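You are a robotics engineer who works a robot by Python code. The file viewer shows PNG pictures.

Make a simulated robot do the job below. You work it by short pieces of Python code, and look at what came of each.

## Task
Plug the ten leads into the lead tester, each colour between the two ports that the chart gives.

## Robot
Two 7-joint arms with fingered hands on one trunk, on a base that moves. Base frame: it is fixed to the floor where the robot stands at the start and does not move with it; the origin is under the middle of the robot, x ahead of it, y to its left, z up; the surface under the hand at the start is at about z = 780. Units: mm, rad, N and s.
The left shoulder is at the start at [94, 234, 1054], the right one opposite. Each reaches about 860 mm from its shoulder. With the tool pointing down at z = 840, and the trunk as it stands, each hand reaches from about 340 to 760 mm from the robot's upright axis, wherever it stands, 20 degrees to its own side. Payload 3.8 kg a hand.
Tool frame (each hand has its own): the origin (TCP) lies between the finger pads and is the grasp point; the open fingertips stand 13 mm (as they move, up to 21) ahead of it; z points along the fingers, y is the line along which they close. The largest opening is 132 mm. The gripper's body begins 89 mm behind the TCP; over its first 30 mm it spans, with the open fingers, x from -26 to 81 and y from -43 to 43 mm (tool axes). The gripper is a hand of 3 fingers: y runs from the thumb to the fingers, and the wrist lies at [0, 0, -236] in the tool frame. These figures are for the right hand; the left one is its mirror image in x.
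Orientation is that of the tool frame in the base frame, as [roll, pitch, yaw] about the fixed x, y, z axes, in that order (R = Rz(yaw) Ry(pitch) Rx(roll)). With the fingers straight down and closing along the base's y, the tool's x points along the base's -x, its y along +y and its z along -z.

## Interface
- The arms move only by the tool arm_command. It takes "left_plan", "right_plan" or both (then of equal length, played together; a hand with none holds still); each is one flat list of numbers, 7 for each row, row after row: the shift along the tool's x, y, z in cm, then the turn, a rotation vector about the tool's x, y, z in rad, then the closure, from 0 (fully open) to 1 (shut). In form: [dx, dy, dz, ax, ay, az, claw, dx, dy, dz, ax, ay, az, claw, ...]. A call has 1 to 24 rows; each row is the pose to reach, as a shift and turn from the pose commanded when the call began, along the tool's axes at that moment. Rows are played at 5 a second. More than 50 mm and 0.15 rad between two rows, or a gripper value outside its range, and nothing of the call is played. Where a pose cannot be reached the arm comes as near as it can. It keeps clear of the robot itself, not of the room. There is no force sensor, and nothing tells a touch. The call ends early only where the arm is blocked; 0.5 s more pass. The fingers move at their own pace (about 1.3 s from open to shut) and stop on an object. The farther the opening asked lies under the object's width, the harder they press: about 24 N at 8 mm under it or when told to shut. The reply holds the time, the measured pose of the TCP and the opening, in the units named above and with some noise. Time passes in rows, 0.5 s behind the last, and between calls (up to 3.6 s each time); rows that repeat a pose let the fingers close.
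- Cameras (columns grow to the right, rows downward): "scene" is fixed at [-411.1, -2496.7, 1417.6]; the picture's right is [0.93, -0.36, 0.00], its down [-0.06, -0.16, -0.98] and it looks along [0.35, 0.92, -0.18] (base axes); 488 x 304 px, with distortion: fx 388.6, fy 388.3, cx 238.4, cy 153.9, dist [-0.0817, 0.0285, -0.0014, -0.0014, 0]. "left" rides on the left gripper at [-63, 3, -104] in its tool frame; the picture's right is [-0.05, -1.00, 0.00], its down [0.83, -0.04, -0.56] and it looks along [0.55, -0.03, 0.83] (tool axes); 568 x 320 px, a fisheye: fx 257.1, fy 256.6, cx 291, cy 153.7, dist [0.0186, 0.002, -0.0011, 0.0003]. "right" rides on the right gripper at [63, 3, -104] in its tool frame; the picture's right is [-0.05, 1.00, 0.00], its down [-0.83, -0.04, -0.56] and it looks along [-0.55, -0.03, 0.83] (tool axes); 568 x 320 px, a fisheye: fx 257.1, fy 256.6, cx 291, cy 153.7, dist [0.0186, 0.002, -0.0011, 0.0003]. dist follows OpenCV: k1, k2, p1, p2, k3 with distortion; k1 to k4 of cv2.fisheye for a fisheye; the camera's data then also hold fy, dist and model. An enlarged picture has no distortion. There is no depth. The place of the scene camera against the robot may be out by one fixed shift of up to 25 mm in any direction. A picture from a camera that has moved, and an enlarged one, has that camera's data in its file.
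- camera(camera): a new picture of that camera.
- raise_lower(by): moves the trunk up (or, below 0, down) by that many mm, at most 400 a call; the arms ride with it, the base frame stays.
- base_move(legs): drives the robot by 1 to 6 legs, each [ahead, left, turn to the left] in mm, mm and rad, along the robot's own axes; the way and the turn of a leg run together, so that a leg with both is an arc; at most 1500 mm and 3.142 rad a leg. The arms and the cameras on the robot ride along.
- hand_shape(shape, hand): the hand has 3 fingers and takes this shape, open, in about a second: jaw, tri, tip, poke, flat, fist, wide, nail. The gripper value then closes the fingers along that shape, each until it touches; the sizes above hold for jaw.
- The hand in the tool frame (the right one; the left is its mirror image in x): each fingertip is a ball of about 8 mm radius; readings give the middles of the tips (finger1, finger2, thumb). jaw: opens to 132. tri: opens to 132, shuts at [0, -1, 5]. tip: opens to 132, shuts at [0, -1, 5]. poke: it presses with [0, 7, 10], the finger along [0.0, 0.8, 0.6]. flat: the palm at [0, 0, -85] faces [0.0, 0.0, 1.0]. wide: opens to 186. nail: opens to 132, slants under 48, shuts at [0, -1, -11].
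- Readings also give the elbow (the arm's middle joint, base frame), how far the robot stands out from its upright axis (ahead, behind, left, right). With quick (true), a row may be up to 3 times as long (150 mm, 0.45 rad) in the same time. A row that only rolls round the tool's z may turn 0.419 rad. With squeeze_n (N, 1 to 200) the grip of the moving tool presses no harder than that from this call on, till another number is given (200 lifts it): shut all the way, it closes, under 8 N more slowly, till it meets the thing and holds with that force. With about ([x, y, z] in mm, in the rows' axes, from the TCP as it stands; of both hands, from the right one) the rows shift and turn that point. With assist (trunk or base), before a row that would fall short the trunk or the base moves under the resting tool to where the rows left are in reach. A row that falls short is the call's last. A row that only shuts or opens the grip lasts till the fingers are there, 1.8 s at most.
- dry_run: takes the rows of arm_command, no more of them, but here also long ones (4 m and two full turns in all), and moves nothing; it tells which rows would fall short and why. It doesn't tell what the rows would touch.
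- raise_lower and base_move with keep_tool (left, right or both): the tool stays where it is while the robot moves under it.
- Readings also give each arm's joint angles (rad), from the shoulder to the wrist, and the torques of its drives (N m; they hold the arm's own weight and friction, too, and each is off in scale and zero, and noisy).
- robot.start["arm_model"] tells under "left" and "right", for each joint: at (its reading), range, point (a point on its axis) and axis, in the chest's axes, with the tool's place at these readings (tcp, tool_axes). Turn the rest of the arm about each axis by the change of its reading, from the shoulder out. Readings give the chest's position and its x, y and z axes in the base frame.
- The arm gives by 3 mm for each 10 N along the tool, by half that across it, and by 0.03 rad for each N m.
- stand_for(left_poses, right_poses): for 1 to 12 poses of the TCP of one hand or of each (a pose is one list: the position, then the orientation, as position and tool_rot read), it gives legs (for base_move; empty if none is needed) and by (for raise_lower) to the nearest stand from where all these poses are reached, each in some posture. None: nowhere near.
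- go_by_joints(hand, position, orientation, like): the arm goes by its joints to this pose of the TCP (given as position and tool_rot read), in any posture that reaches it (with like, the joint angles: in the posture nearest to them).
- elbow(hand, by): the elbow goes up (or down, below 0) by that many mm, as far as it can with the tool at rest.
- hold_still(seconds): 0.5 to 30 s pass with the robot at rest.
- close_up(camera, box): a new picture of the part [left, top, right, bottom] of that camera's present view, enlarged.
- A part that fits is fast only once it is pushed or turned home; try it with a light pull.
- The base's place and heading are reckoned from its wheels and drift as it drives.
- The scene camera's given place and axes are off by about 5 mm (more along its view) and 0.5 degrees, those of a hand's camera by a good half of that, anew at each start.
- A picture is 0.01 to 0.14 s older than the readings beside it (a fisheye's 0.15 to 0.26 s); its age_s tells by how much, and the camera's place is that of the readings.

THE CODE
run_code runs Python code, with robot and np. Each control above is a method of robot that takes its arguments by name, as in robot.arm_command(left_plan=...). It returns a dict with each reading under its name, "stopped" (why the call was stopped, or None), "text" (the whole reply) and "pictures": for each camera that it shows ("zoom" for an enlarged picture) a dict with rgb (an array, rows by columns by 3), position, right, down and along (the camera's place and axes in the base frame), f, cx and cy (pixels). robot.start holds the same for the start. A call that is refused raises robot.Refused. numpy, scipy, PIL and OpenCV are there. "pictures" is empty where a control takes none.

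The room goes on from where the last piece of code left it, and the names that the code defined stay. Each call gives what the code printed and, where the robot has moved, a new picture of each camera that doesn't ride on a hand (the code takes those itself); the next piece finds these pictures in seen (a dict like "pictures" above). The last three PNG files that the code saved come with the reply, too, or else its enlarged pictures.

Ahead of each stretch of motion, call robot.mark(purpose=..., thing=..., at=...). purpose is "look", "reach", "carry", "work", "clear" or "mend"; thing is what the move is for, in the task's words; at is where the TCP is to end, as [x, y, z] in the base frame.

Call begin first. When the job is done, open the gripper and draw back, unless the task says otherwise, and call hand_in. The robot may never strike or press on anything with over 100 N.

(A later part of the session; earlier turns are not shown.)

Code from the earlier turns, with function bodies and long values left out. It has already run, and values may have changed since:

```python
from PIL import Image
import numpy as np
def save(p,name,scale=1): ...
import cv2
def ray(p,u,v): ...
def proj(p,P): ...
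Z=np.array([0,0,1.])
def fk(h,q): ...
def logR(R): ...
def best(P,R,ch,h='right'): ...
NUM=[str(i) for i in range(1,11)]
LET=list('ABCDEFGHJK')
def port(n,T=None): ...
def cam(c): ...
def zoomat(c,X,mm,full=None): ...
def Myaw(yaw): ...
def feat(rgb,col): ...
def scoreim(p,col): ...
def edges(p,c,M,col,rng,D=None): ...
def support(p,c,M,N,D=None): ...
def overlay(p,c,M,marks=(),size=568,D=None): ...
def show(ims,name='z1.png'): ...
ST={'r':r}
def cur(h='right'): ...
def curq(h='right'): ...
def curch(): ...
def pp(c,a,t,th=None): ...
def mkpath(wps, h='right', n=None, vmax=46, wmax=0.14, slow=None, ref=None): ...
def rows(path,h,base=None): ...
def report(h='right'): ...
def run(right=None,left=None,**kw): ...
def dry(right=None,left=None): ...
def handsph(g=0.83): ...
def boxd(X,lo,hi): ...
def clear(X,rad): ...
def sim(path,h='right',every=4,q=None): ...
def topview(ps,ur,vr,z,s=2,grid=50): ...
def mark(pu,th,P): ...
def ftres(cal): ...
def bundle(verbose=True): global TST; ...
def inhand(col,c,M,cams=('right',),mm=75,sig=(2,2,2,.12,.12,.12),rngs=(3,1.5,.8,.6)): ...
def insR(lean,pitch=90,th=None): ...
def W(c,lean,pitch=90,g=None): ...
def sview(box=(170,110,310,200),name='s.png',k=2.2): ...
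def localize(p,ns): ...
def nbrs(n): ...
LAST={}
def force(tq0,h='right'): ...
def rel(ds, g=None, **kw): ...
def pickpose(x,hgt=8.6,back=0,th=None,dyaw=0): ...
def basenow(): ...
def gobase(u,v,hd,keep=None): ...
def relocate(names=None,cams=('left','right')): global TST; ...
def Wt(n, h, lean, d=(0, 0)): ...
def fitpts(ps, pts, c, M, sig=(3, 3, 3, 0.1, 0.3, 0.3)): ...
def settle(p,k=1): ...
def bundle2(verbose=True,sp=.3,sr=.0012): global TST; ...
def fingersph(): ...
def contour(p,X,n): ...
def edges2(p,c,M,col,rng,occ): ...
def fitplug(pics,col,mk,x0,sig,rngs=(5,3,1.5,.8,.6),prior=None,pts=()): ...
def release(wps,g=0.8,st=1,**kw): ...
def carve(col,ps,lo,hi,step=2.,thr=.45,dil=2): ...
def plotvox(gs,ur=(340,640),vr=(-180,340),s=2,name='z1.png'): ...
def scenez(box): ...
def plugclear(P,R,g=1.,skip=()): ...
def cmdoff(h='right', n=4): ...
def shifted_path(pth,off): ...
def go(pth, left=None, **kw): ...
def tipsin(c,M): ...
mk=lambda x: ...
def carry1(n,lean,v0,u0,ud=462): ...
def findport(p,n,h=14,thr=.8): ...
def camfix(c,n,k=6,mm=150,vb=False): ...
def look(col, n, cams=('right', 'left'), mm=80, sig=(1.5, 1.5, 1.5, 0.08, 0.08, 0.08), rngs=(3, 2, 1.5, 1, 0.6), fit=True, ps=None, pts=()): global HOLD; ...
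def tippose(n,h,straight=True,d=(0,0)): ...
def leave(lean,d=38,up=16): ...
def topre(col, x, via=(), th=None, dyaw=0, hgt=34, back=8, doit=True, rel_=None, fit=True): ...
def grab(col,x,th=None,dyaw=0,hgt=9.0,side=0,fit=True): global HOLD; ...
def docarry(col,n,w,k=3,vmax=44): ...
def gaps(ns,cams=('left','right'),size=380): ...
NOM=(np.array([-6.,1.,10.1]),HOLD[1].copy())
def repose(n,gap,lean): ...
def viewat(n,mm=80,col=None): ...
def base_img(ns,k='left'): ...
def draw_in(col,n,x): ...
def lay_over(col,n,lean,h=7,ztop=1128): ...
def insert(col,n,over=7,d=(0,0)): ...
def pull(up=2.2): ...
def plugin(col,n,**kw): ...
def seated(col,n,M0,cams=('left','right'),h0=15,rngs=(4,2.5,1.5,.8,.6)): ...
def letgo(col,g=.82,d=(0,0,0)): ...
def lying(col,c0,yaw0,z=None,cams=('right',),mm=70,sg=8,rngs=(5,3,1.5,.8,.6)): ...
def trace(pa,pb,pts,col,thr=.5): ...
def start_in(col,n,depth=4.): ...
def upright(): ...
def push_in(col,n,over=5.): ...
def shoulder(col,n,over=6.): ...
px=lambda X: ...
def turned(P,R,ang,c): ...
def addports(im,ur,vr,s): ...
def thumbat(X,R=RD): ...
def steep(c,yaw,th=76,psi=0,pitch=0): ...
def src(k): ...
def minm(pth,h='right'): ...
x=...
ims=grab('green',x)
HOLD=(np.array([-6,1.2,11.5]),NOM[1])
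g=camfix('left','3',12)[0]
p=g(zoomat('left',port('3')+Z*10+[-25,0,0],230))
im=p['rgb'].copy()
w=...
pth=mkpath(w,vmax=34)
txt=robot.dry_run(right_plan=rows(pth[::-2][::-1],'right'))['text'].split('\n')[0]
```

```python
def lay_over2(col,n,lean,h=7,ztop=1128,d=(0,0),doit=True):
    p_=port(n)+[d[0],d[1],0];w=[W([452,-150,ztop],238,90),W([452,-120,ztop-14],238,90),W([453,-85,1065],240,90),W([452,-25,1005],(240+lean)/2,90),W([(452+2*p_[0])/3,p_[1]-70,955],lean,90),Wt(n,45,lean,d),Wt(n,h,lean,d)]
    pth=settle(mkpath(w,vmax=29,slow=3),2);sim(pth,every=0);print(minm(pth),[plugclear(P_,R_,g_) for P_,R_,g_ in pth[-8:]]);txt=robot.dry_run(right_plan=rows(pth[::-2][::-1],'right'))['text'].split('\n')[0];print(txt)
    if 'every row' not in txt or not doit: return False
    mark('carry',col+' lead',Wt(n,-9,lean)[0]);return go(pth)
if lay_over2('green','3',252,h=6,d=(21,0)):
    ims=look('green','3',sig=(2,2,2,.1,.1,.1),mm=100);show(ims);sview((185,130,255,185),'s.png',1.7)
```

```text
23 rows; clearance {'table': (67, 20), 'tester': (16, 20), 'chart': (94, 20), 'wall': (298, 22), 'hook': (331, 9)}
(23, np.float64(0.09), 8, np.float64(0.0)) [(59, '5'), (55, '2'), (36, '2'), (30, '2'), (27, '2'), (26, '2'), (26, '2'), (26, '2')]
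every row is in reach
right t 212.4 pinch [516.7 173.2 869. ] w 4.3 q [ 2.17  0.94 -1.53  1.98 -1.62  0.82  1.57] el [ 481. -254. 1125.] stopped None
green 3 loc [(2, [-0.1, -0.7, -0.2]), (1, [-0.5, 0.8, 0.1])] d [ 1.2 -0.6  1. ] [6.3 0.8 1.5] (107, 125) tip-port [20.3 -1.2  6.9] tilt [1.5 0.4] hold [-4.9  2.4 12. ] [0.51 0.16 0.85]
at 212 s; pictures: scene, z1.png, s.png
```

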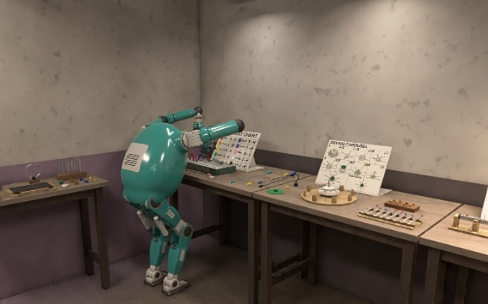

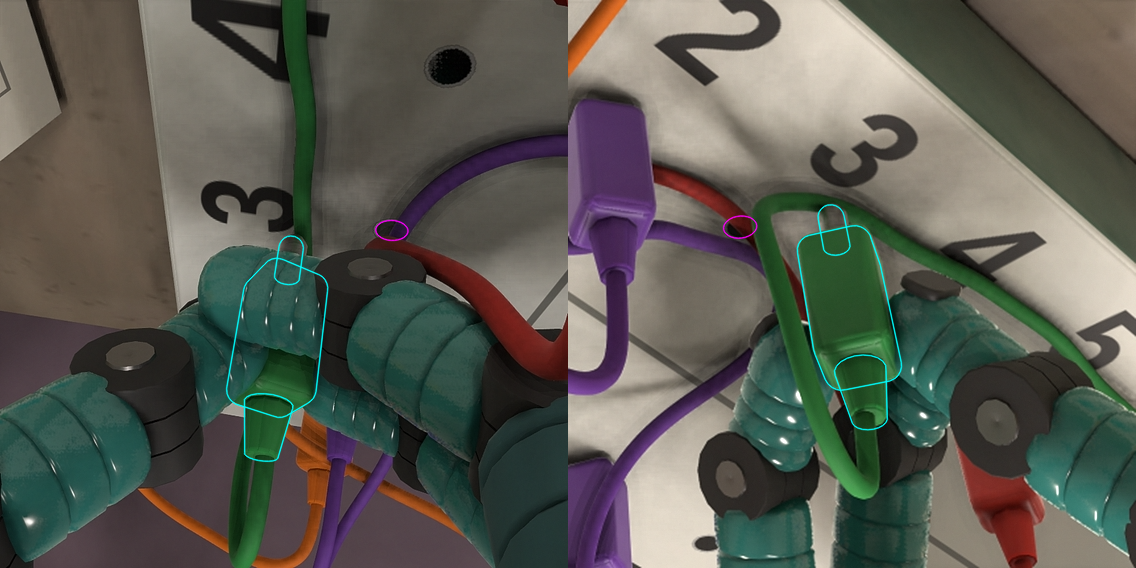

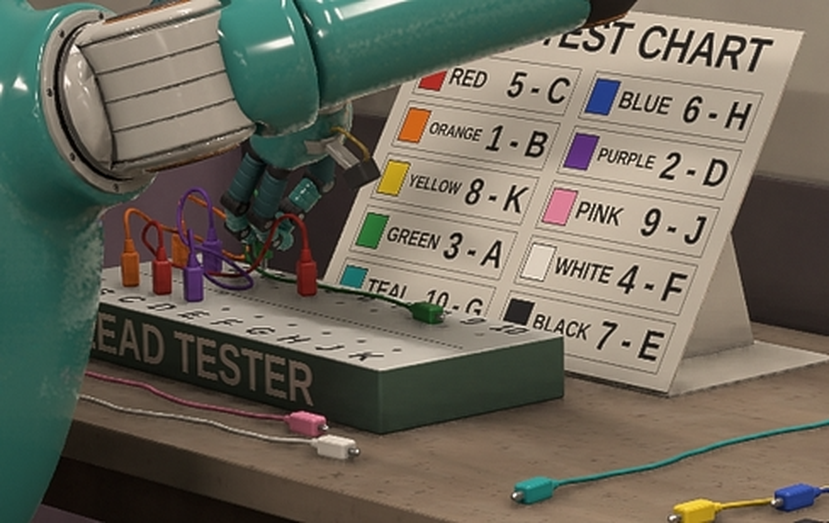

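```python
print(ST['r']['right_fingertips']);P,R=cur();tipsin(P+R@HOLD[0],R@HOLD[1])
p0=port('3');pa,pb=LAST['ps']
show([pa['rgb'],pb['rgb']])
print('from left view:');trace(pb,pa,[(200,205),(230,202),(290,208),(330,232),(400,272),(205,250),(215,300),(230,360)],'green')
trace(pb,pa,[(130,188),(160,208),(180,232),(225,285)],'red');trace(pb,pa,[(120,232),(160,245),(185,256)],'purple')
print('from right view:');trace(pa,pb,[(400,228),(420,195),(450,170),(500,150)],'purple');trace(pa,pb,[(380,245),(420,258),(460,282)],'red');trace(pa,pb,[(304,240),(303,190),(305,120)],'green')
```

```text
[[12.9, -1.4, -0.5], [-12.1, 13.5, 6.2], [-0.1, -7.6, 2.2]]
tips in plug frame (a,side,top): [[-2.1, 13.8, 17.1], [-6.8, -12.3, 3.4], [-7.4, 12.3, 3.5]]
from left view:
green (200, 205) [array([24., 26., 26.])]
green (230, 202) [array([17.,  5.,  7.]), array([16.,  3.,  6.])]
green (290, 208) [array([ 21., -11.,   1.])]
green (330, 232) [array([36.,  4., 26.]), array([ 22., -24.,   0.])]
green (400, 272) [array([ 25., -43.,   1.])]
green (205, 250) [array([20., 21., 31.])]
green (215, 300) [array([18., 17., 39.])]
green (230, 360) [array([22., 23., 57.]), array([18., 16., 50.]), array([ 6., -4., 34.]), array([ 5., -6., 32.]), array([ -1., -15.,  24.])]
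red (130, 188) []
red (160, 208) [array([2., 6., 0.])]
red (180, 232) [array([2., 1., 3.])]
red (225, 285) [array([  4., -10.,  11.])]
purple (120, 232) []
purple (160, 245) []
purple (185, 256) [array([-2., -6.,  3.])]
from right view:
purple (400, 228) [array([-1., -5.,  3.])]
purple (420, 195) []
purple (450, 170) []
purple (500, 150) []
red (380, 245) [array([ 10., -60.,  49.]), array([  9., -53.,  44.]), array([  4., -12.,  13.]), array([2., 2., 2.])]
red (420, 258) [array([ -1., -27.,  26.])]
red (460, 282) []
green (304, 240) [array([ 18., -34.,  31.]), array([ 18., -29.,  27.]), array([ 18., -27.,  25.]), array([ 18., -14.,  17.]), array([18.,  1.,  5.])]
green (303, 190) [array([ 19., -39.,  26.]), array([ 19., -38.,  25.]), array([ 19., -25.,  14.]), array([ 20., -12.,   3.])]
green (305, 120) [array([ 21., -41.,  15.]), array([ 21., -28.,   2.])]
at 212 s; pictures: z1.png
```

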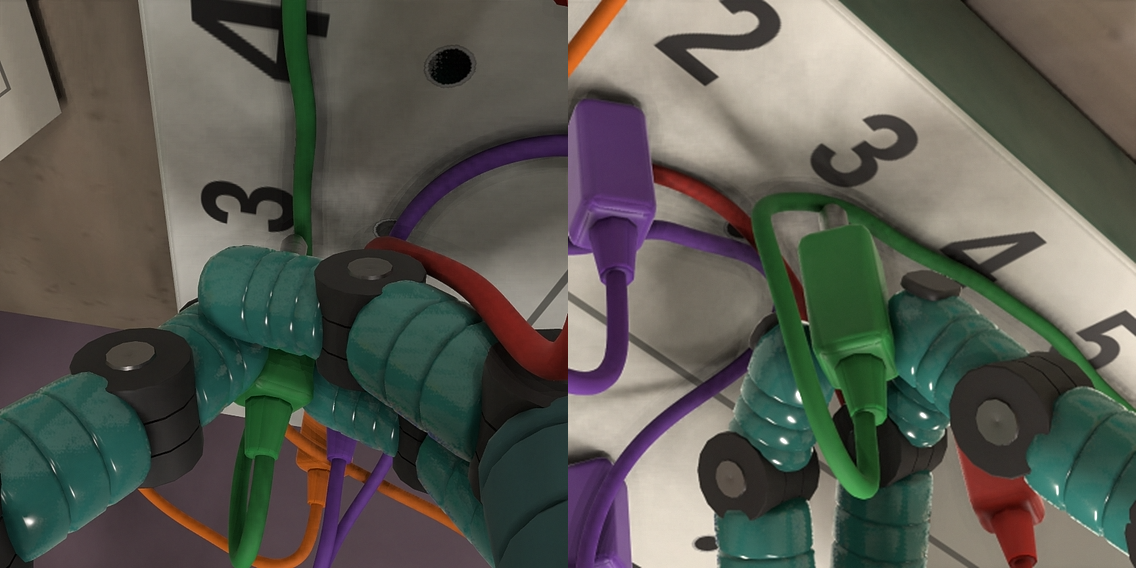

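```python
mark('work','green lead',tippose('3',-9.6)[0])
def tp(n,h,d): return (*tippose(n,h,True,d),1.)
pth=[tp('3',9.5,(19,-.5)),tp('3',10,(14,0)),tp('3',8,(10,0)),tp('3',4.5,(9,0)),tp('3',3,(9,0)),tp('3',3,(9,0))]
run(pth);ims=look('green','3',sig=(1,1,1,.05,.05,.05),mm=80);show(ims);pa,pb=LAST['ps'];show([pa['rgb'],pb['rgb']],'z2.png')
```

```text
right t 213.7 pinch [505.7 175.5 863.9] w 4.4 q [ 2.17  0.93 -1.53  1.99 -1.61  0.83  1.6 ] el [ 477. -248. 1121.] stopped None
green 3 loc [(2, [-0.8, -0.7, 0.4]), (1, [-0.5, 0.8, 0.1])] d [0.1 1.1 0.6] [2.6 0.9 1.4] (102, 120) tip-port [ 9.2 -0.2  2.3] tilt [1.9 0.1] hold [-3.9  1.8 11.6] [0.51 0.13 0.85]
at 214 s; pictures: scene, z1.png, z2.png
```

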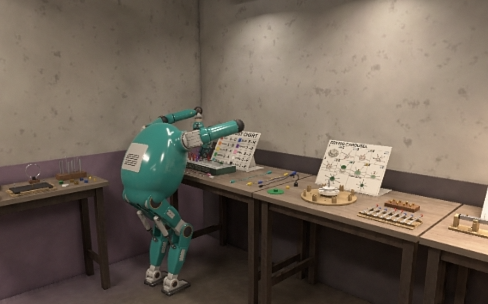

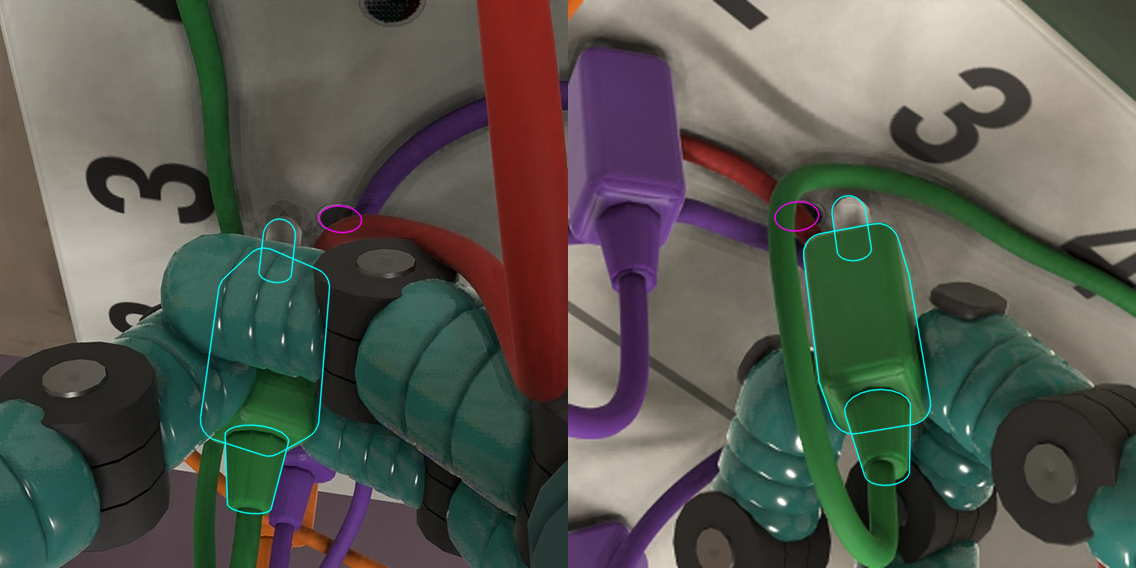

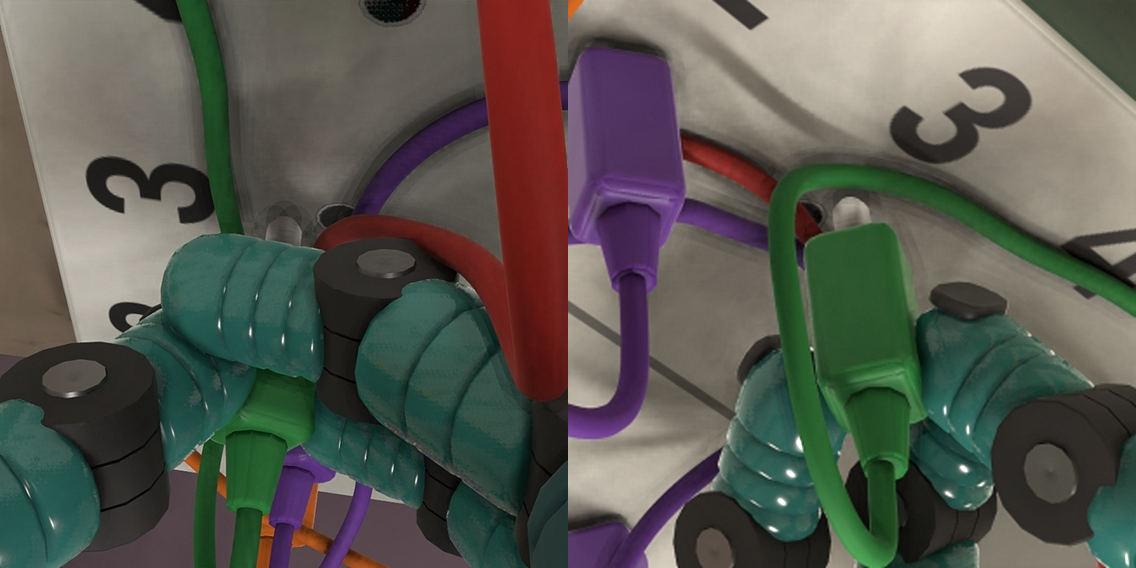

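```python
pth=[tp('3',1,(8.5,0)),tp('3',.3,(6,1)),tp('3',.3,(0,2)),tp('3',.3,(-7,2)),tp('3',.3,(-14,2)),tp('3',.3,(-17,2)),tp('3',.3,(-17,2)),tp('3',1.5,(-10,1)),tp('3',2,(-3,0)),tp('3',2,(0,0)),tp('3',2,(0,0)),tp('3',2,(0,0))]
print([plugclear(*p) for p in pth])
run(pth);ims=look('green','3',sig=(1,1,1,.05,.05,.05),mm=80);show(ims);pa,pb=LAST['ps'];show([pa['rgb'],pb['rgb']],'z2.png')
```

```text
[(23, '2'), (22, '2'), (23, '2'), (25, 'D'), (19, 'D'), (17, 'D'), (17, 'D'), (23, 'D'), (26, '2'), (25, '2'), (25, '2'), (25, '2')]
right t 216.2 pinch [497.7 176.3 862.5] w 4.4 q [ 2.15  0.93 -1.53  1.99 -1.6   0.82  1.6 ] el [ 479. -249. 1119.] stopped None
green 3 loc [(1, [-0.7, 0.3, 0.8]), (2, [-1.6, -0.1, -0.9])] d [-0.2 -0.   0.7] [ 2.  -2.9  6.3] (90, 110) tip-port [ 1.7 -1.   1.8] tilt [ 4.3 -5.3] hold [-3.5  2.2 11. ] [0.6  0.07 0.8 ]
at 216 s; pictures: scene, z1.png, z2.png
```

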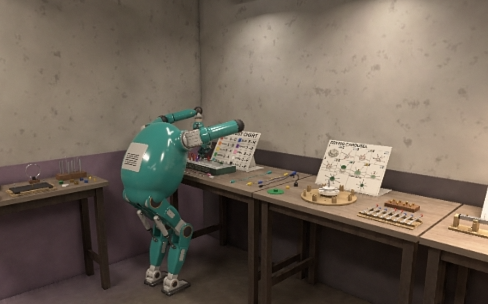

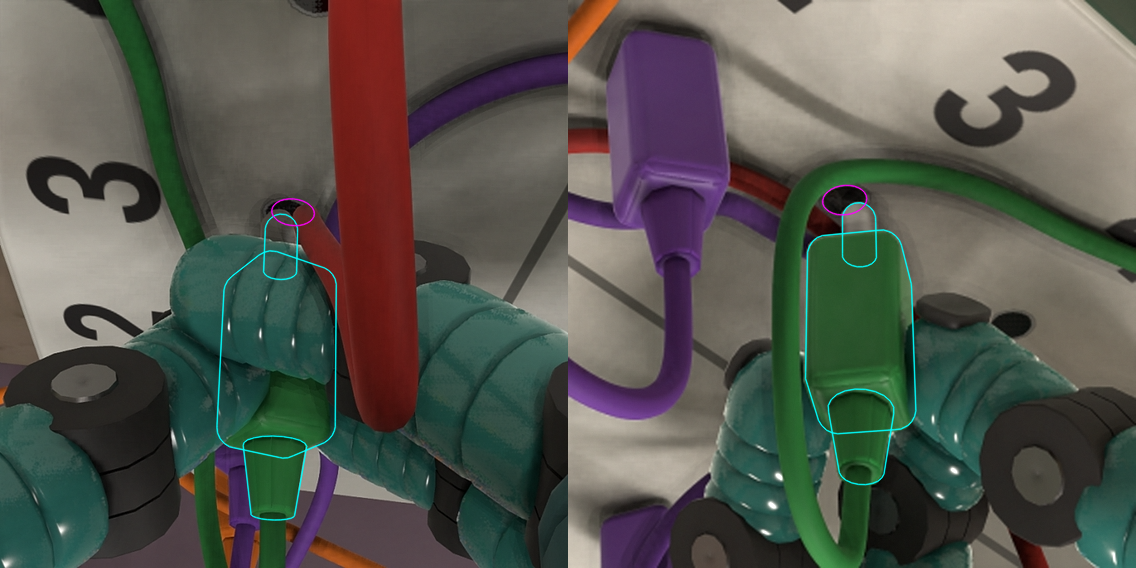

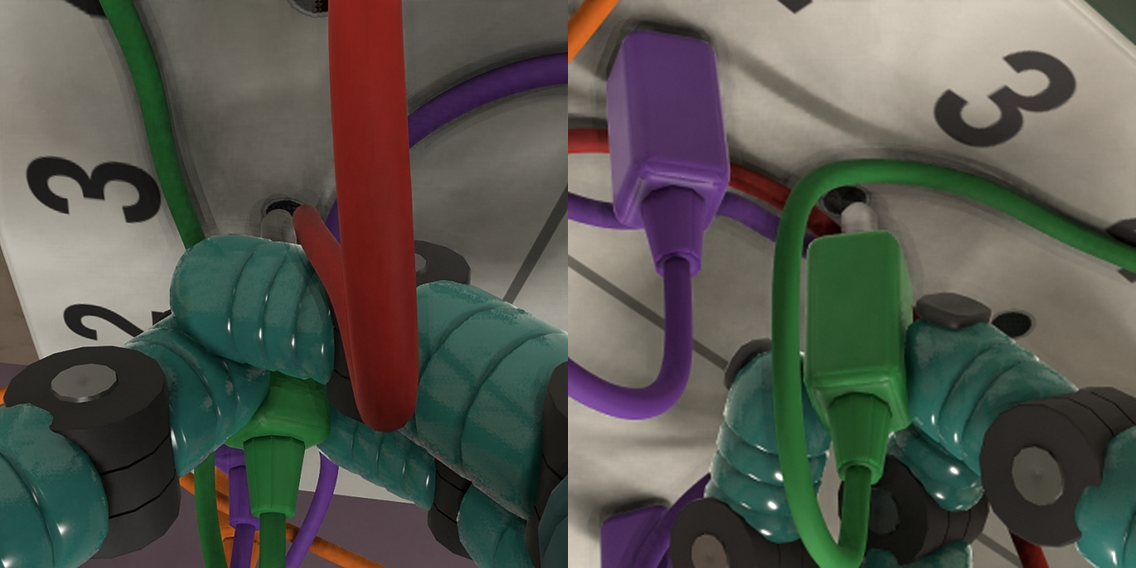

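```python
P,R=cur();M=R@HOLD[1];print('t face',np.degrees(np.arctan2(M[1,2],M[0,2]))%360);tipsin(P+R@HOLD[0],M)
print([np.round(P+R@np.array(t)-port('3')) for t in ST['r']['right_fingertips']])
pr=cam('right');save(pr,'z1.png',1.8)
pl=zoomat('left',port('3')+[-15,-20,20],170);save(pl,'z2.png',1.4)
sview((198,148,222,168),'s.png',1.5)
for lean in(200,210,220,230): print(lean,plugclear(*Wt('3',-9.6,lean)),plugclear(*Wt('3',-9.6,lean),.82),plugclear(*Wt('3',2,lean,(-15,0))),best(*Wt('3',0,lean),curch())[0][2])
```

```text
t face 241.03271866083938
tips in plug frame (a,side,top): [[1.6, 13.9, 12.1], [-7.4, -13.4, 3.4], [-5.4, 10.9, 1.9]]
[array([  7., -17.,  25.]), array([-13.,   5.,  30.]), array([ 9., -6., 31.])]
200 (10, 'C') (10, 'C') (10, 'C') 0.3233203205366535
210 (14, 'D') (14, 'D') (12, 'D') 0.3395179913102737
220 (14, 'D') (14, 'D') (11, 'D') 0.37718243287327535
230 (20, 'D') (20, 'D') (13, 'D') 0.4399920224271425
at 216 s; pictures: z1.png, z2.png, s.png
```

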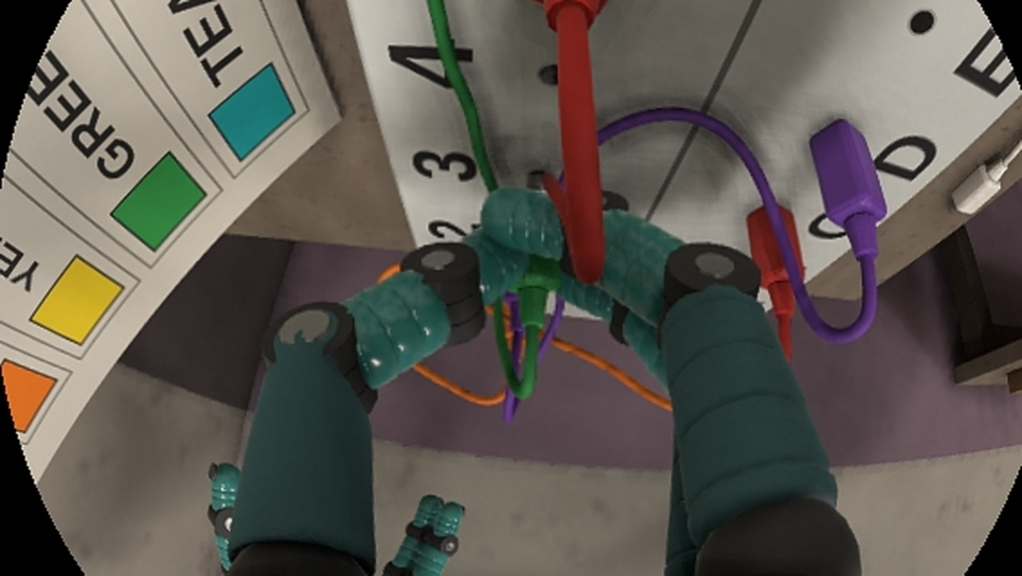

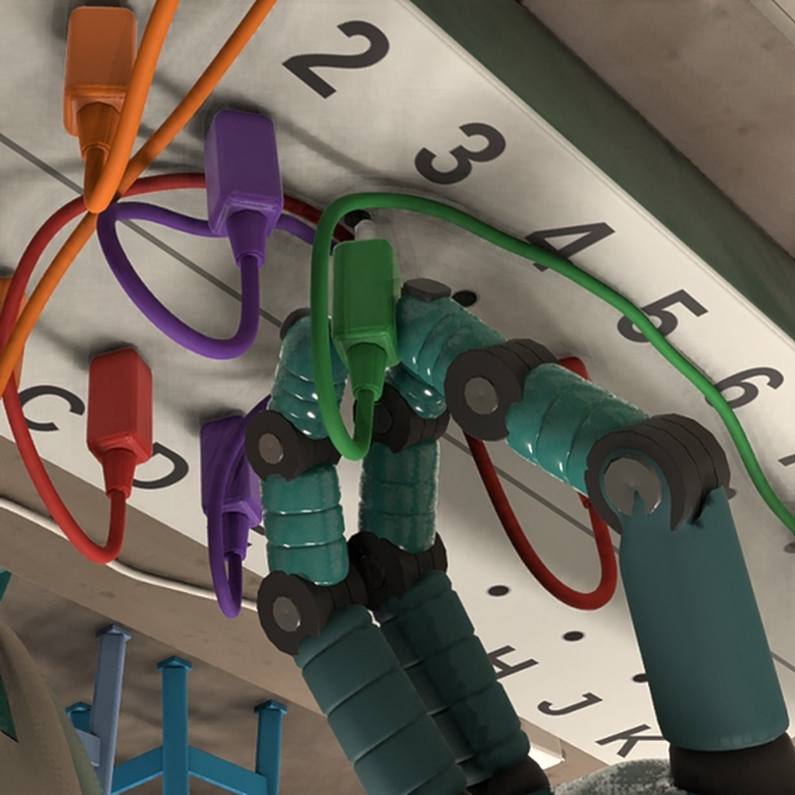

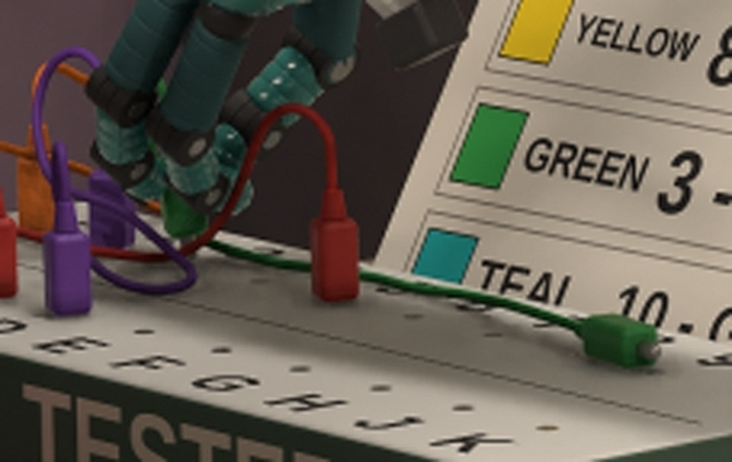

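```python
def tpt(n,h,d,ang):
    P_,R_=tippose(n,h,True,d);c=port(n)+[d[0],d[1],0]-LAST['dlt'];return (*turned(P_,R_,ang,c),1.)
P,R=cur();R1=tippose('3',0)[1];print(np.degrees(np.linalg.norm(logR(R.T@R1))))
pth=[tpt('3',1.2,(0,0),-2),tpt('3',.8,(-2,1),-9),tpt('3',.8,(-5,2),-17),tpt('3',.8,(-8,2),-25),tpt('3',.8,(-11,2),-33),tpt('3',.8,(-13,2),-41),tpt('3',.8,(-14,2),-47),tpt('3',1.5,(-10,1),-49),tpt('3',2,(-3,0),-49)]+[tpt('3',2,(0,0),-49)]*3
sim(pth,every=0);print(minm(pth),[plugclear(*p) for p in pth])
run(pth);ims=look('green','3',sig=(1,1,1,.08,.08,.08),mm=80);show(ims);pa,pb=LAST['ps'];show([pa['rgb'],pb['rgb']],'z2.png');sview((198,148,222,168),'s.png',1.5)
```

```text
6.846214356824212
12 rows; clearance {'table': (61, 1), 'tester': (11, 6), 'chart': (101, 0), 'wall': (312, 0), 'hook': (408, 0)}
(12, np.float64(0.29), 5, np.float64(0.0)) [(25, '2'), (23, '2'), (17, 'D'), (14, 'D'), (14, 'C'), (8, 'C'), (6, 'C'), (7, 'C'), (11, 'C'), (13, 'C'), (13, 'C'), (13, 'C')]
right t 218.8 pinch [494.1 173.6 862.4] w 4.4 q [ 2.04  0.75 -1.36  2.2  -2.19  1.37  2.89] el [ 496. -199. 1077.] stopped None
green 3 loc [(2, [0.1, 0.8, 1.4]), (7, [-1.6, 0.1, 2.4])] d [-0.9 -0.3  0.3] [-4.1  0.6 -0.2] (97, 105) tip-port [-1.5  0.9  3.3] tilt [0.3 0.2] hold [-4.   2.5 10.3] [0.59 0.06 0.8 ]
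at 219 s; pictures: scene, z1.png, z2.png, s.png
```

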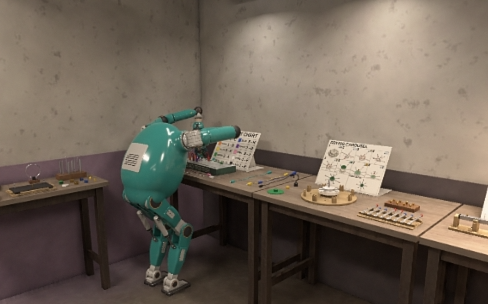

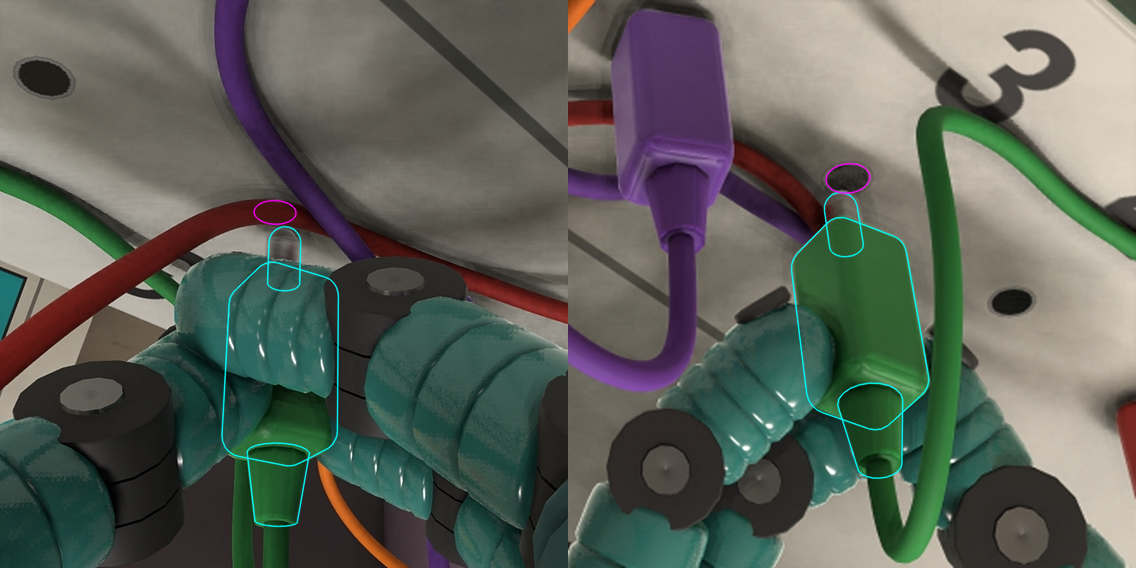

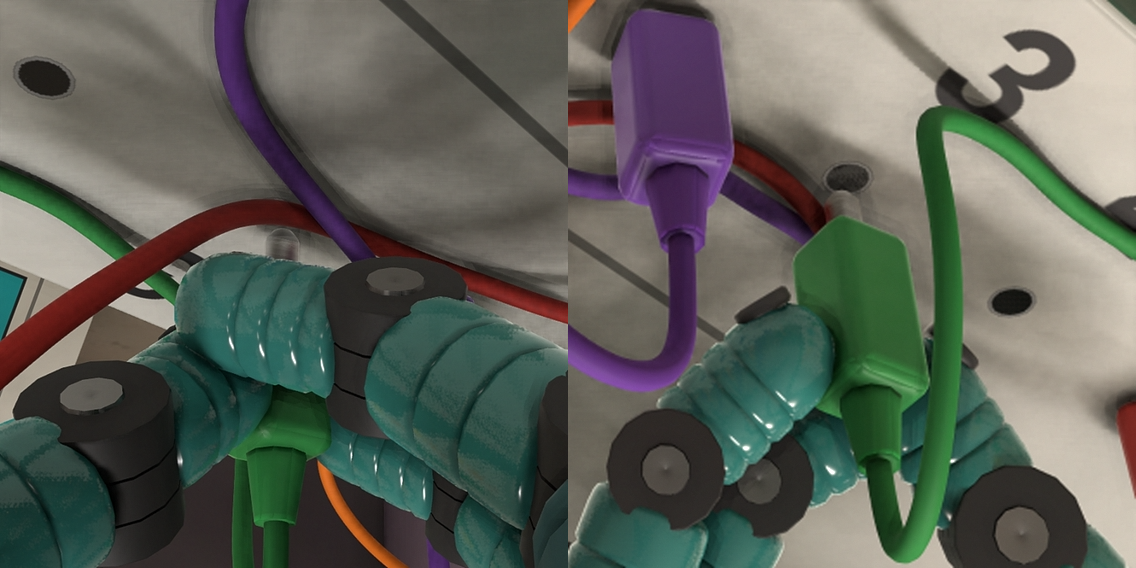

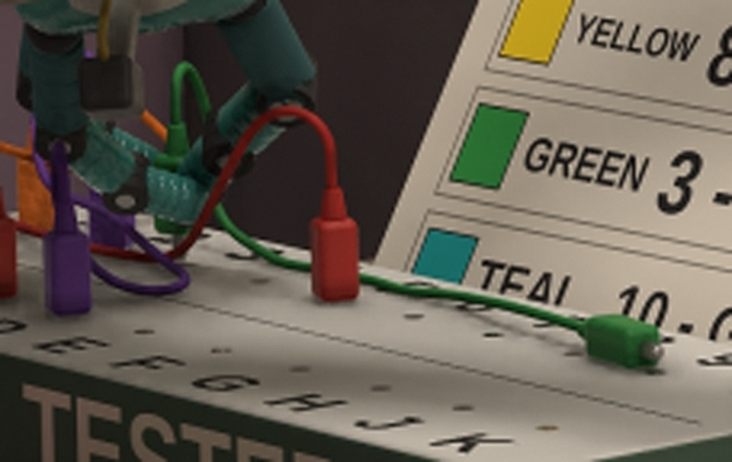

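```python
p0=port('3')
print('from left view:');trace(pb,pa,[(175,152),(195,165),(220,185),(238,205),(250,222)],'red');trace(pb,pa,[(170,190),(200,208),(230,226)],'purple')
ps_=scenez((198,148,222,168))
print('right/scene');
for col,pts in(('red',[(20,350),(80,305),(140,268),(190,235),(230,215),(270,211),(310,220),(380,250),(450,277)]),('purple',[(230,30),(240,100),(275,160),(310,200),(345,240)])):
    for u,v in pts:
        d=ray(pa,u,v);o=[]
        for h in(1.7,5,10,20,30): X=pa['position']+d*((p0[2]+h-pa['position'][2])/d[2]);o.append(np.round(X-p0,1).tolist())
        print(col,(u,v),o)
```

```text
from left view:
red (175, 152) [array([-7., 17.,  1.])]
red (195, 165) [array([-7., 12.,  0.])]
red (220, 185) []
red (238, 205) [array([-6.,  3.,  4.])]
red (250, 222) [array([-7., -1.,  4.])]
purple (170, 190) []
purple (200, 208) [array([-9.,  9.,  6.])]
purple (230, 226) [array([-10.,   1.,   4.])]
right/scene
red (20, 350) [[75.8, -2.2, 1.7], [68.9, -5.6, 5.0], [58.5, -10.9, 10.0], [37.5, -21.3, 20.0], [16.6, -31.8, 30.0]]
red (80, 305) [[48.0, -5.1, 1.7], [42.3, -8.4, 5.0], [33.6, -13.4, 10.0], [16.2, -23.5, 20.0], [-1.2, -33.6, 30.0]]
red (140, 268) [[27.9, -5.7, 1.7], [23.0, -9.0, 5.0], [15.6, -14.0, 10.0], [0.7, -24.0, 20.0], [-14.1, -34.0, 30.0]]
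red (190, 235) [[13.0, -6.6, 1.7], [8.7, -9.9, 5.0], [2.3, -14.8, 10.0], [-10.7, -24.7, 20.0], [-23.7, -34.6, 30.0]]
red (230, 215) [[3.8, -6.0, 1.7], [-0.1, -9.3, 5.0], [-6.0, -14.3, 10.0], [-17.8, -24.2, 20.0], [-29.6, -34.2, 30.0]]
red (270, 211) [[-1.6, -2.5, 1.7], [-5.3, -5.9, 5.0], [-10.8, -11.1, 10.0], [-21.9, -21.5, 20.0], [-33.0, -31.9, 30.0]]
red (310, 220) [[-4.4, 3.6, 1.7], [-8.0, -0.1, 5.0], [-13.4, -5.7, 10.0], [-24.1, -16.9, 20.0], [-34.8, -28.1, 30.0]]
red (380, 250) [[-6.8, 18.0, 1.7], [-10.3, 13.7, 5.0], [-15.5, 7.2, 10.0], [-25.9, -5.8, 20.0], [-36.4, -18.8, 30.0]]
red (450, 277) [[-10.1, 33.3, 1.7], [-13.4, 28.4, 5.0], [-18.4, 20.9, 10.0], [-28.5, 5.9, 20.0], [-38.5, -9.0, 30.0]]
purple (230, 30) [[-24.9, -31.9, 1.7], [-27.6, -34.1, 5.0], [-31.7, -37.4, 10.0], [-39.8, -44.1, 20.0], [-48.0, -50.8, 30.0]]
purple (240, 100) [[-16.9, -22.9, 1.7], [-19.9, -25.5, 5.0], [-24.5, -29.4, 10.0], [-33.7, -37.2, 20.0], [-42.8, -45.1, 30.0]]
purple (275, 160) [[-11.3, -11.0, 1.7], [-14.6, -14.1, 5.0], [-19.5, -18.7, 10.0], [-29.4, -28.1, 20.0], [-39.2, -37.4, 30.0]]
purple (310, 200) [[-8.2, -0.4, 1.7], [-11.6, -3.9, 5.0], [-16.7, -9.3, 10.0], [-27.0, -19.9, 20.0], [-37.2, -30.6, 30.0]]
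purple (345, 240) [[-4.6, 11.8, 1.7], [-8.1, 7.7, 5.0], [-13.5, 1.6, 10.0], [-24.2, -10.6, 20.0], [-35.0, -22.8, 30.0]]
at 219 s; pictures: 1247_zoom.png
```

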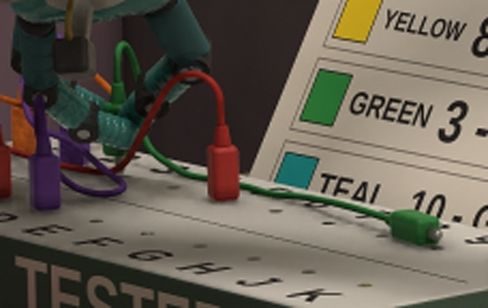

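```python
P,R=cur();M=R@HOLD[1];print('t face',np.degrees(np.arctan2(M[1,2],M[0,2]))%360)
print([j['range'] for j in robot.start['arm_model']['right']['joints']] if 'joints' in robot.start['arm_model']['right'] else robot.start['arm_model']['right'].keys())
for a in(-10,-18,-26,-34):
    pth=[tpt('3',2,(0,0),a*k) for k in(.25,.5,.75,1)]+[tpt('3',-9.6,(0,0),a)];q=sim(pth,every=0);print(a,np.round(q,2),minm(pth),plugclear(*pth[-2]),plugclear(*pth[-1]),plugclear(*pth[-1][:2],.82),plugclear(*tpt('3',1,(-10,0),a)))
    print([np.round(pth[-2][0]+pth[-2][1]@np.array(t)-port('3')) for t in ST['r']['right_fingertips']])
```

```text
t face 196.468577873981
dict_keys(['at', 'range', 'point', 'axis', 'slides', 'tcp', 'tool_axes'])
5 rows; clearance {'table': (50, 4), 'tester': (-1, 4), 'chart': (122, 4), 'wall': (328, 0), 'hook': (440, 0)}
-10 [ 1.63  0.5  -0.99  2.17 -2.45  1.83  2.75] (5, np.float64(0.16), 3, np.float64(0.0)) (11, 'C') (4, 'C') (4, 'C') (5, 'C')
[array([-11., -16.,  22.]), array([-4., 12., 31.]), array([ -1., -12.,  29.])]
5 rows; clearance {'table': (50, 4), 'tester': (-1, 4), 'chart': (123, 4), 'wall': (330, 0), 'hook': (445, 0)}
-18 [ 1.65  0.43 -1.    2.13 -2.49  1.94  2.87] (5, np.float64(0.06), 3, np.float64(0.0)) (13, '2') (8, 'C') (8, 'C') (8, 'C')
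[array([-13., -14.,  22.]), array([-2., 12., 31.]), array([ -3., -12.,  29.])]
5 rows; clearance {'table': (50, 4), 'tester': (-1, 4), 'chart': (124, 4), 'wall': (332, 0), 'hook': (451, 0)}
-26 [ 1.68  0.38 -1.03  2.08 -2.5   2.01  3.  ] (5, np.float64(0.0), 3, np.float64(13.2)) (12, '2') (9, '2') (9, '2') (11, 'C')
[array([-15., -12.,  22.]), array([ 0., 13., 31.]), array([ -4., -11.,  29.])]
5 rows; clearance {'table': (50, 4), 'tester': (-1, 4), 'chart': (123, 4), 'wall': (334, 0), 'hook': (456, 0)}
-34 [ 1.66  0.29 -1.    2.02 -2.56  2.01  3.  ] (5, np.float64(0.0), 2, np.float64(81.7)) (11, '2') (6, '2') (6, '2') (12, 'B')
[array([-16., -10.,  22.]), array([ 2., 12., 31.]), array([ -6., -11.,  29.])]
at 219 s; pictures: none, as the robot has not moved
```

```python
pth=[tpt('3',1.5,(-2,0),-4),tpt('3',1,(-7,-1),-10),tpt('3',1,(-11,-2),-15),tpt('3',1.2,(-9,-1),-16),tpt('3',1.6,(-3,0),-16)]+[tpt('3',1.6,(0,0),-16)]*3
print(minm(pth),[plugclear(*p) for p in pth])
run(pth);ims=look('green','3',sig=(1,1,1,.06,.06,.06),mm=70);show(ims);pa,pb=LAST['ps'];show([pa['rgb'],pb['rgb']],'z2.png');sview((198,148,222,168),'s.png',1.5)
```

```text
(8, np.float64(0.07), 3, np.float64(0.0)) [(10, 'C'), (7, 'C'), (6, 'C'), (7, 'C'), (11, 'C'), (13, 'C'), (13, 'C'), (13, 'C')]
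right t 220.5 pinch [495.6 172.3 861.2] w 4.4 q [ 1.82  0.53 -1.11  2.13 -2.32  1.81  2.98] el [ 486. -156.  989.] stopped None
green 3 loc [(2, [-0.5, 0.1, 0.7]), (5, [-2.1, -0.2, -0.5])] d [ 1.6 -1.4 -0.7] [ 1.6 -1.2  0.2] (94, 100) tip-port [ 0.3  0.2 -0.3] tilt [-1.3 -0.3] hold [-4.1  3.5 12.3] [0.61 0.07 0.79]
at 221 s; pictures: scene, z1.png, z2.png, s.png
```

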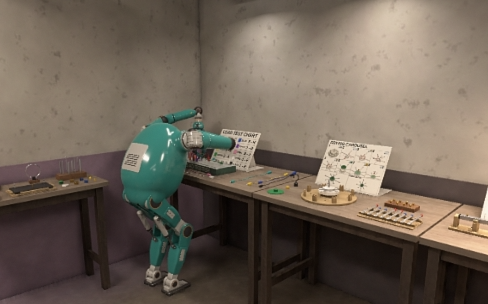

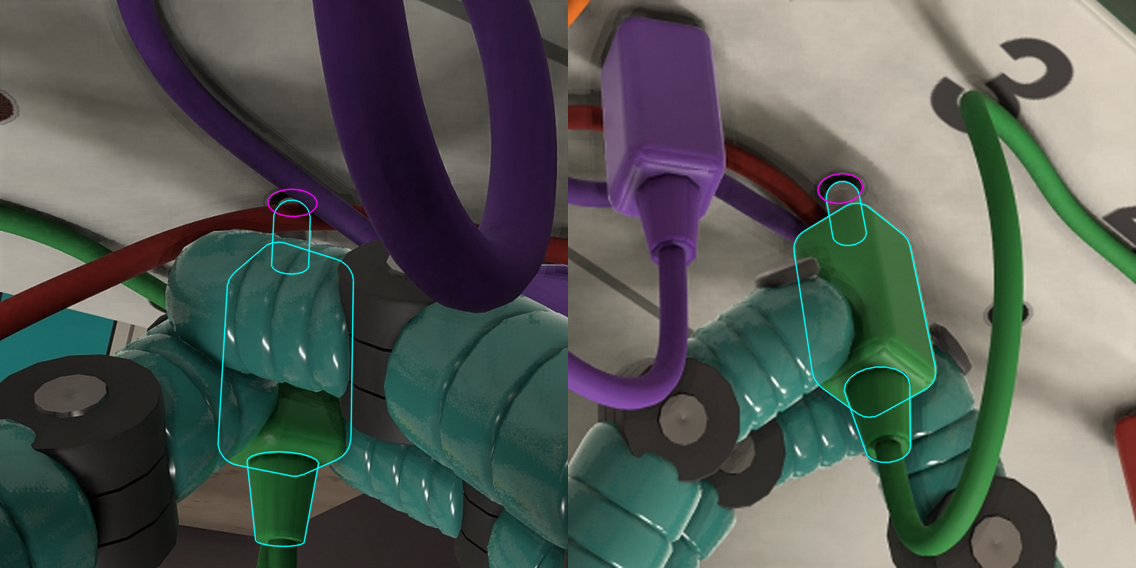

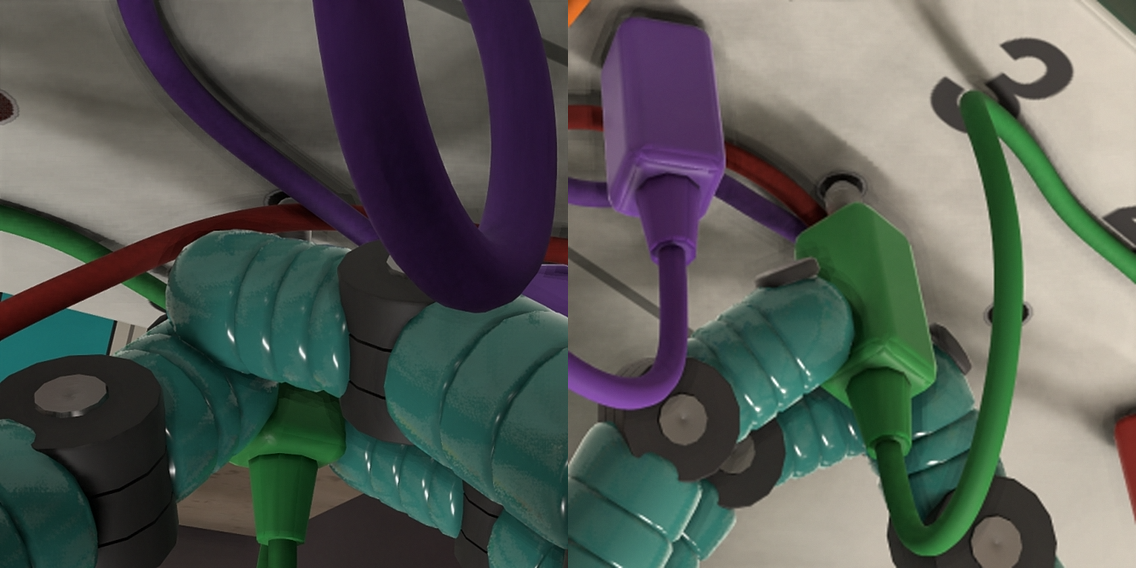

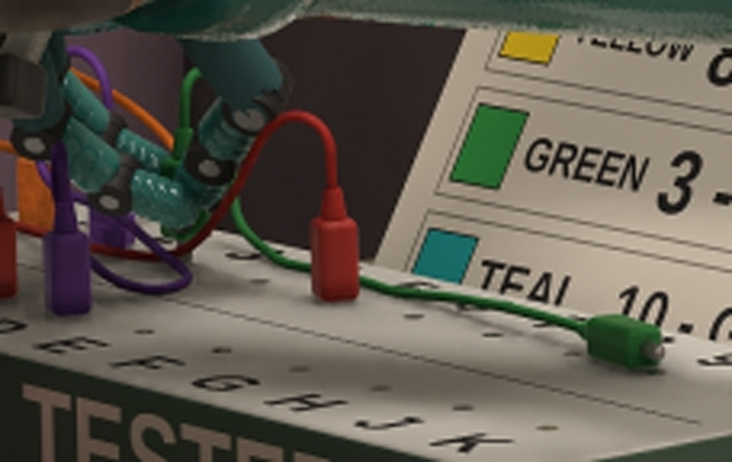

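```python
print('from left view:');trace(pb,pa,[(175,168),(200,183),(220,200),(238,214)],'red');trace(pb,pa,[(170,192),(200,210),(225,226)],'purple')
ims=start_in('green','3');show(ims);pb,pa=LAST['ps'];show([pa['rgb'],pb['rgb']],'z2.png');sview((200,152,216,166),'s.png',1.5)
```

```text
from left view:
red (175, 168) []
red (200, 183) []
red (220, 200) []
red (238, 214) []
purple (170, 192) [array([-8., 15.,  5.])]
purple (200, 210) [array([-9.,  7.,  3.])]
purple (225, 226) [array([-7.,  3.,  5.])]
right t 221.6 pinch [494.6 170.8 858.6] w 4.4 q [ 1.81  0.53 -1.13  2.16 -2.37  1.81  3.  ] el [ 490. -156.  989.] stopped None
start: lag [ 0.  -1.1  1.1] F [-0.2  0.8  3.3]
green 3 [(7, [-2.0, -0.3, -0.1]), (2, [-0.6, 0.2, -0.8])] gap 7.46 off [ 0.1 -0.1] tilt [0.1 0.5] (93, 98)
tips in plug frame (a,side,top): [[3.2, 15.7, 13.3], [-6.2, -12.6, 3.6], [-4.0, 13.3, 3.0]]
at 222 s; pictures: scene, z1.png, z2.png, s.png
```

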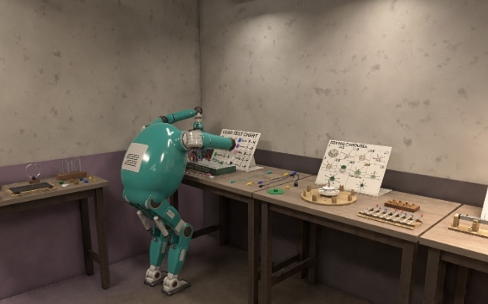

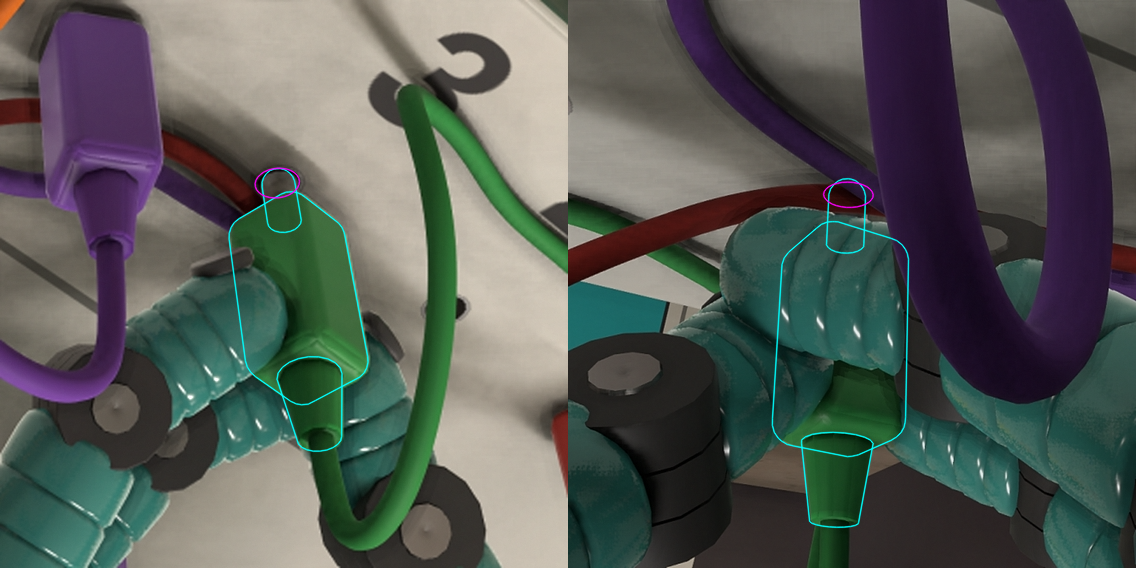

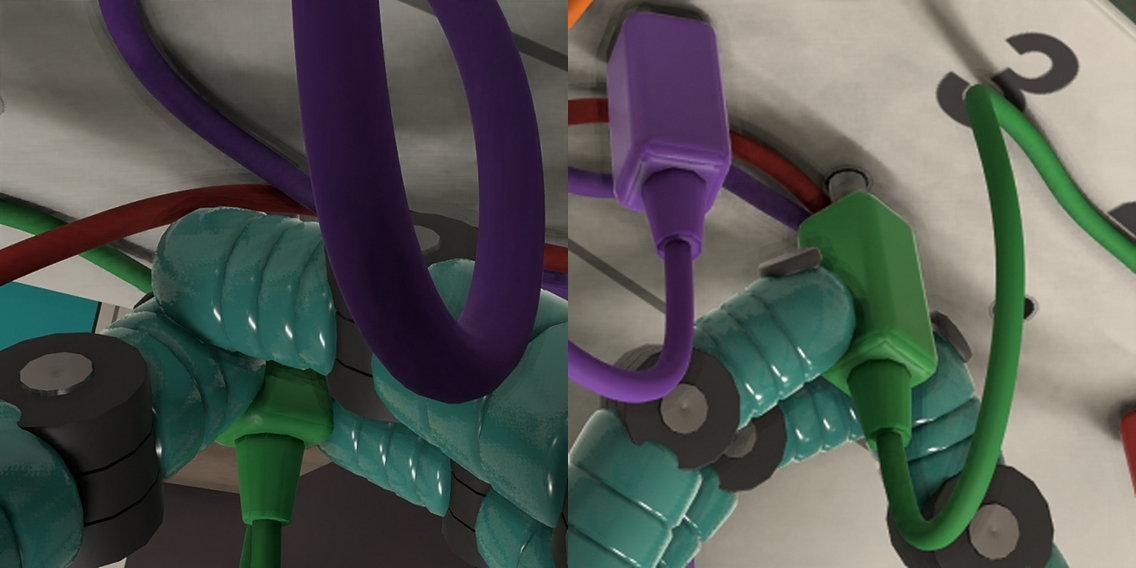

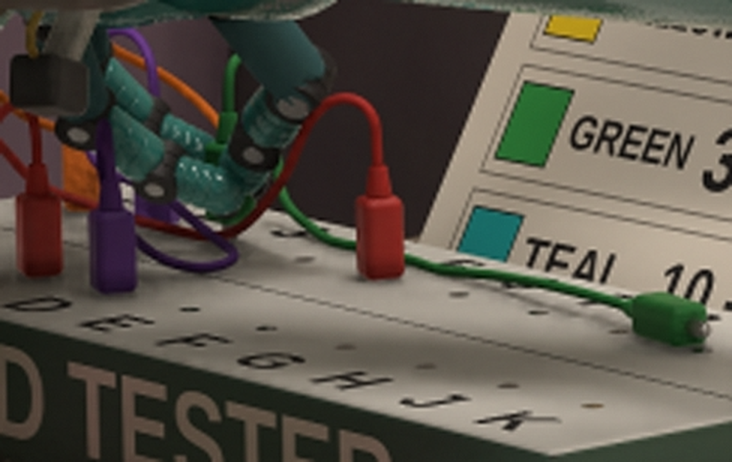

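```python
LAST['dlt']=np.array([-.5,.1,0.]);R_=cur()[1]
def tq_(n,h,d): return (*tippose(n,h,False,d),1.)
pth=[tq_('3',1.5,(0,0)),tq_('3',8,(4,0)),tq_('3',18,(14,1)),tq_('3',20,(27,2)),tq_('3',14,(36,3)),tq_('3',6,(38,3)),tq_('3',4,(38,3)),tq_('3',4,(38,3))]
sim(pth,every=0);print(minm(pth),[plugclear(*p) for p in pth]);txt=robot.dry_run(right_plan=rows(pth,'right'))['text'].split('\n')[0];print(txt)
if 'every row' in txt:
    mark('mend','green lead',pth[-1][0]);run(pth)
    g=camfix('left','3',12)[0];pb=g(zoomat('left',port('3')+[15,-5,15],120));g=camfix('right','3',8)[0];pa=g(zoomat('right',port('3')+[15,-5,15],120))
    show([pa['rgb'],pb['rgb']],'z2.png');sview((200,152,216,166),'s.png',1.5)
```

```text
8 rows; clearance {'table': (63, 0), 'tester': (13, 0), 'chart': (96, 6), 'wall': (325, 7), 'hook': (468, 5)}
(8, np.float64(0.08), 1, np.float64(0.0)) [(13, 'C'), (17, '2'), (21, '2'), (24, '2'), (22, '2'), (18, '2'), (17, '2'), (17, '2')]
every row is in reach
right t 223.3 pinch [533.3 174.3 864.1] w 4.4 q [ 1.81  0.57 -1.1   2.06 -2.36  1.73  2.89] el [ 487. -169.  990.] stopped None
at 223 s; pictures: scene, z2.png, s.png
```

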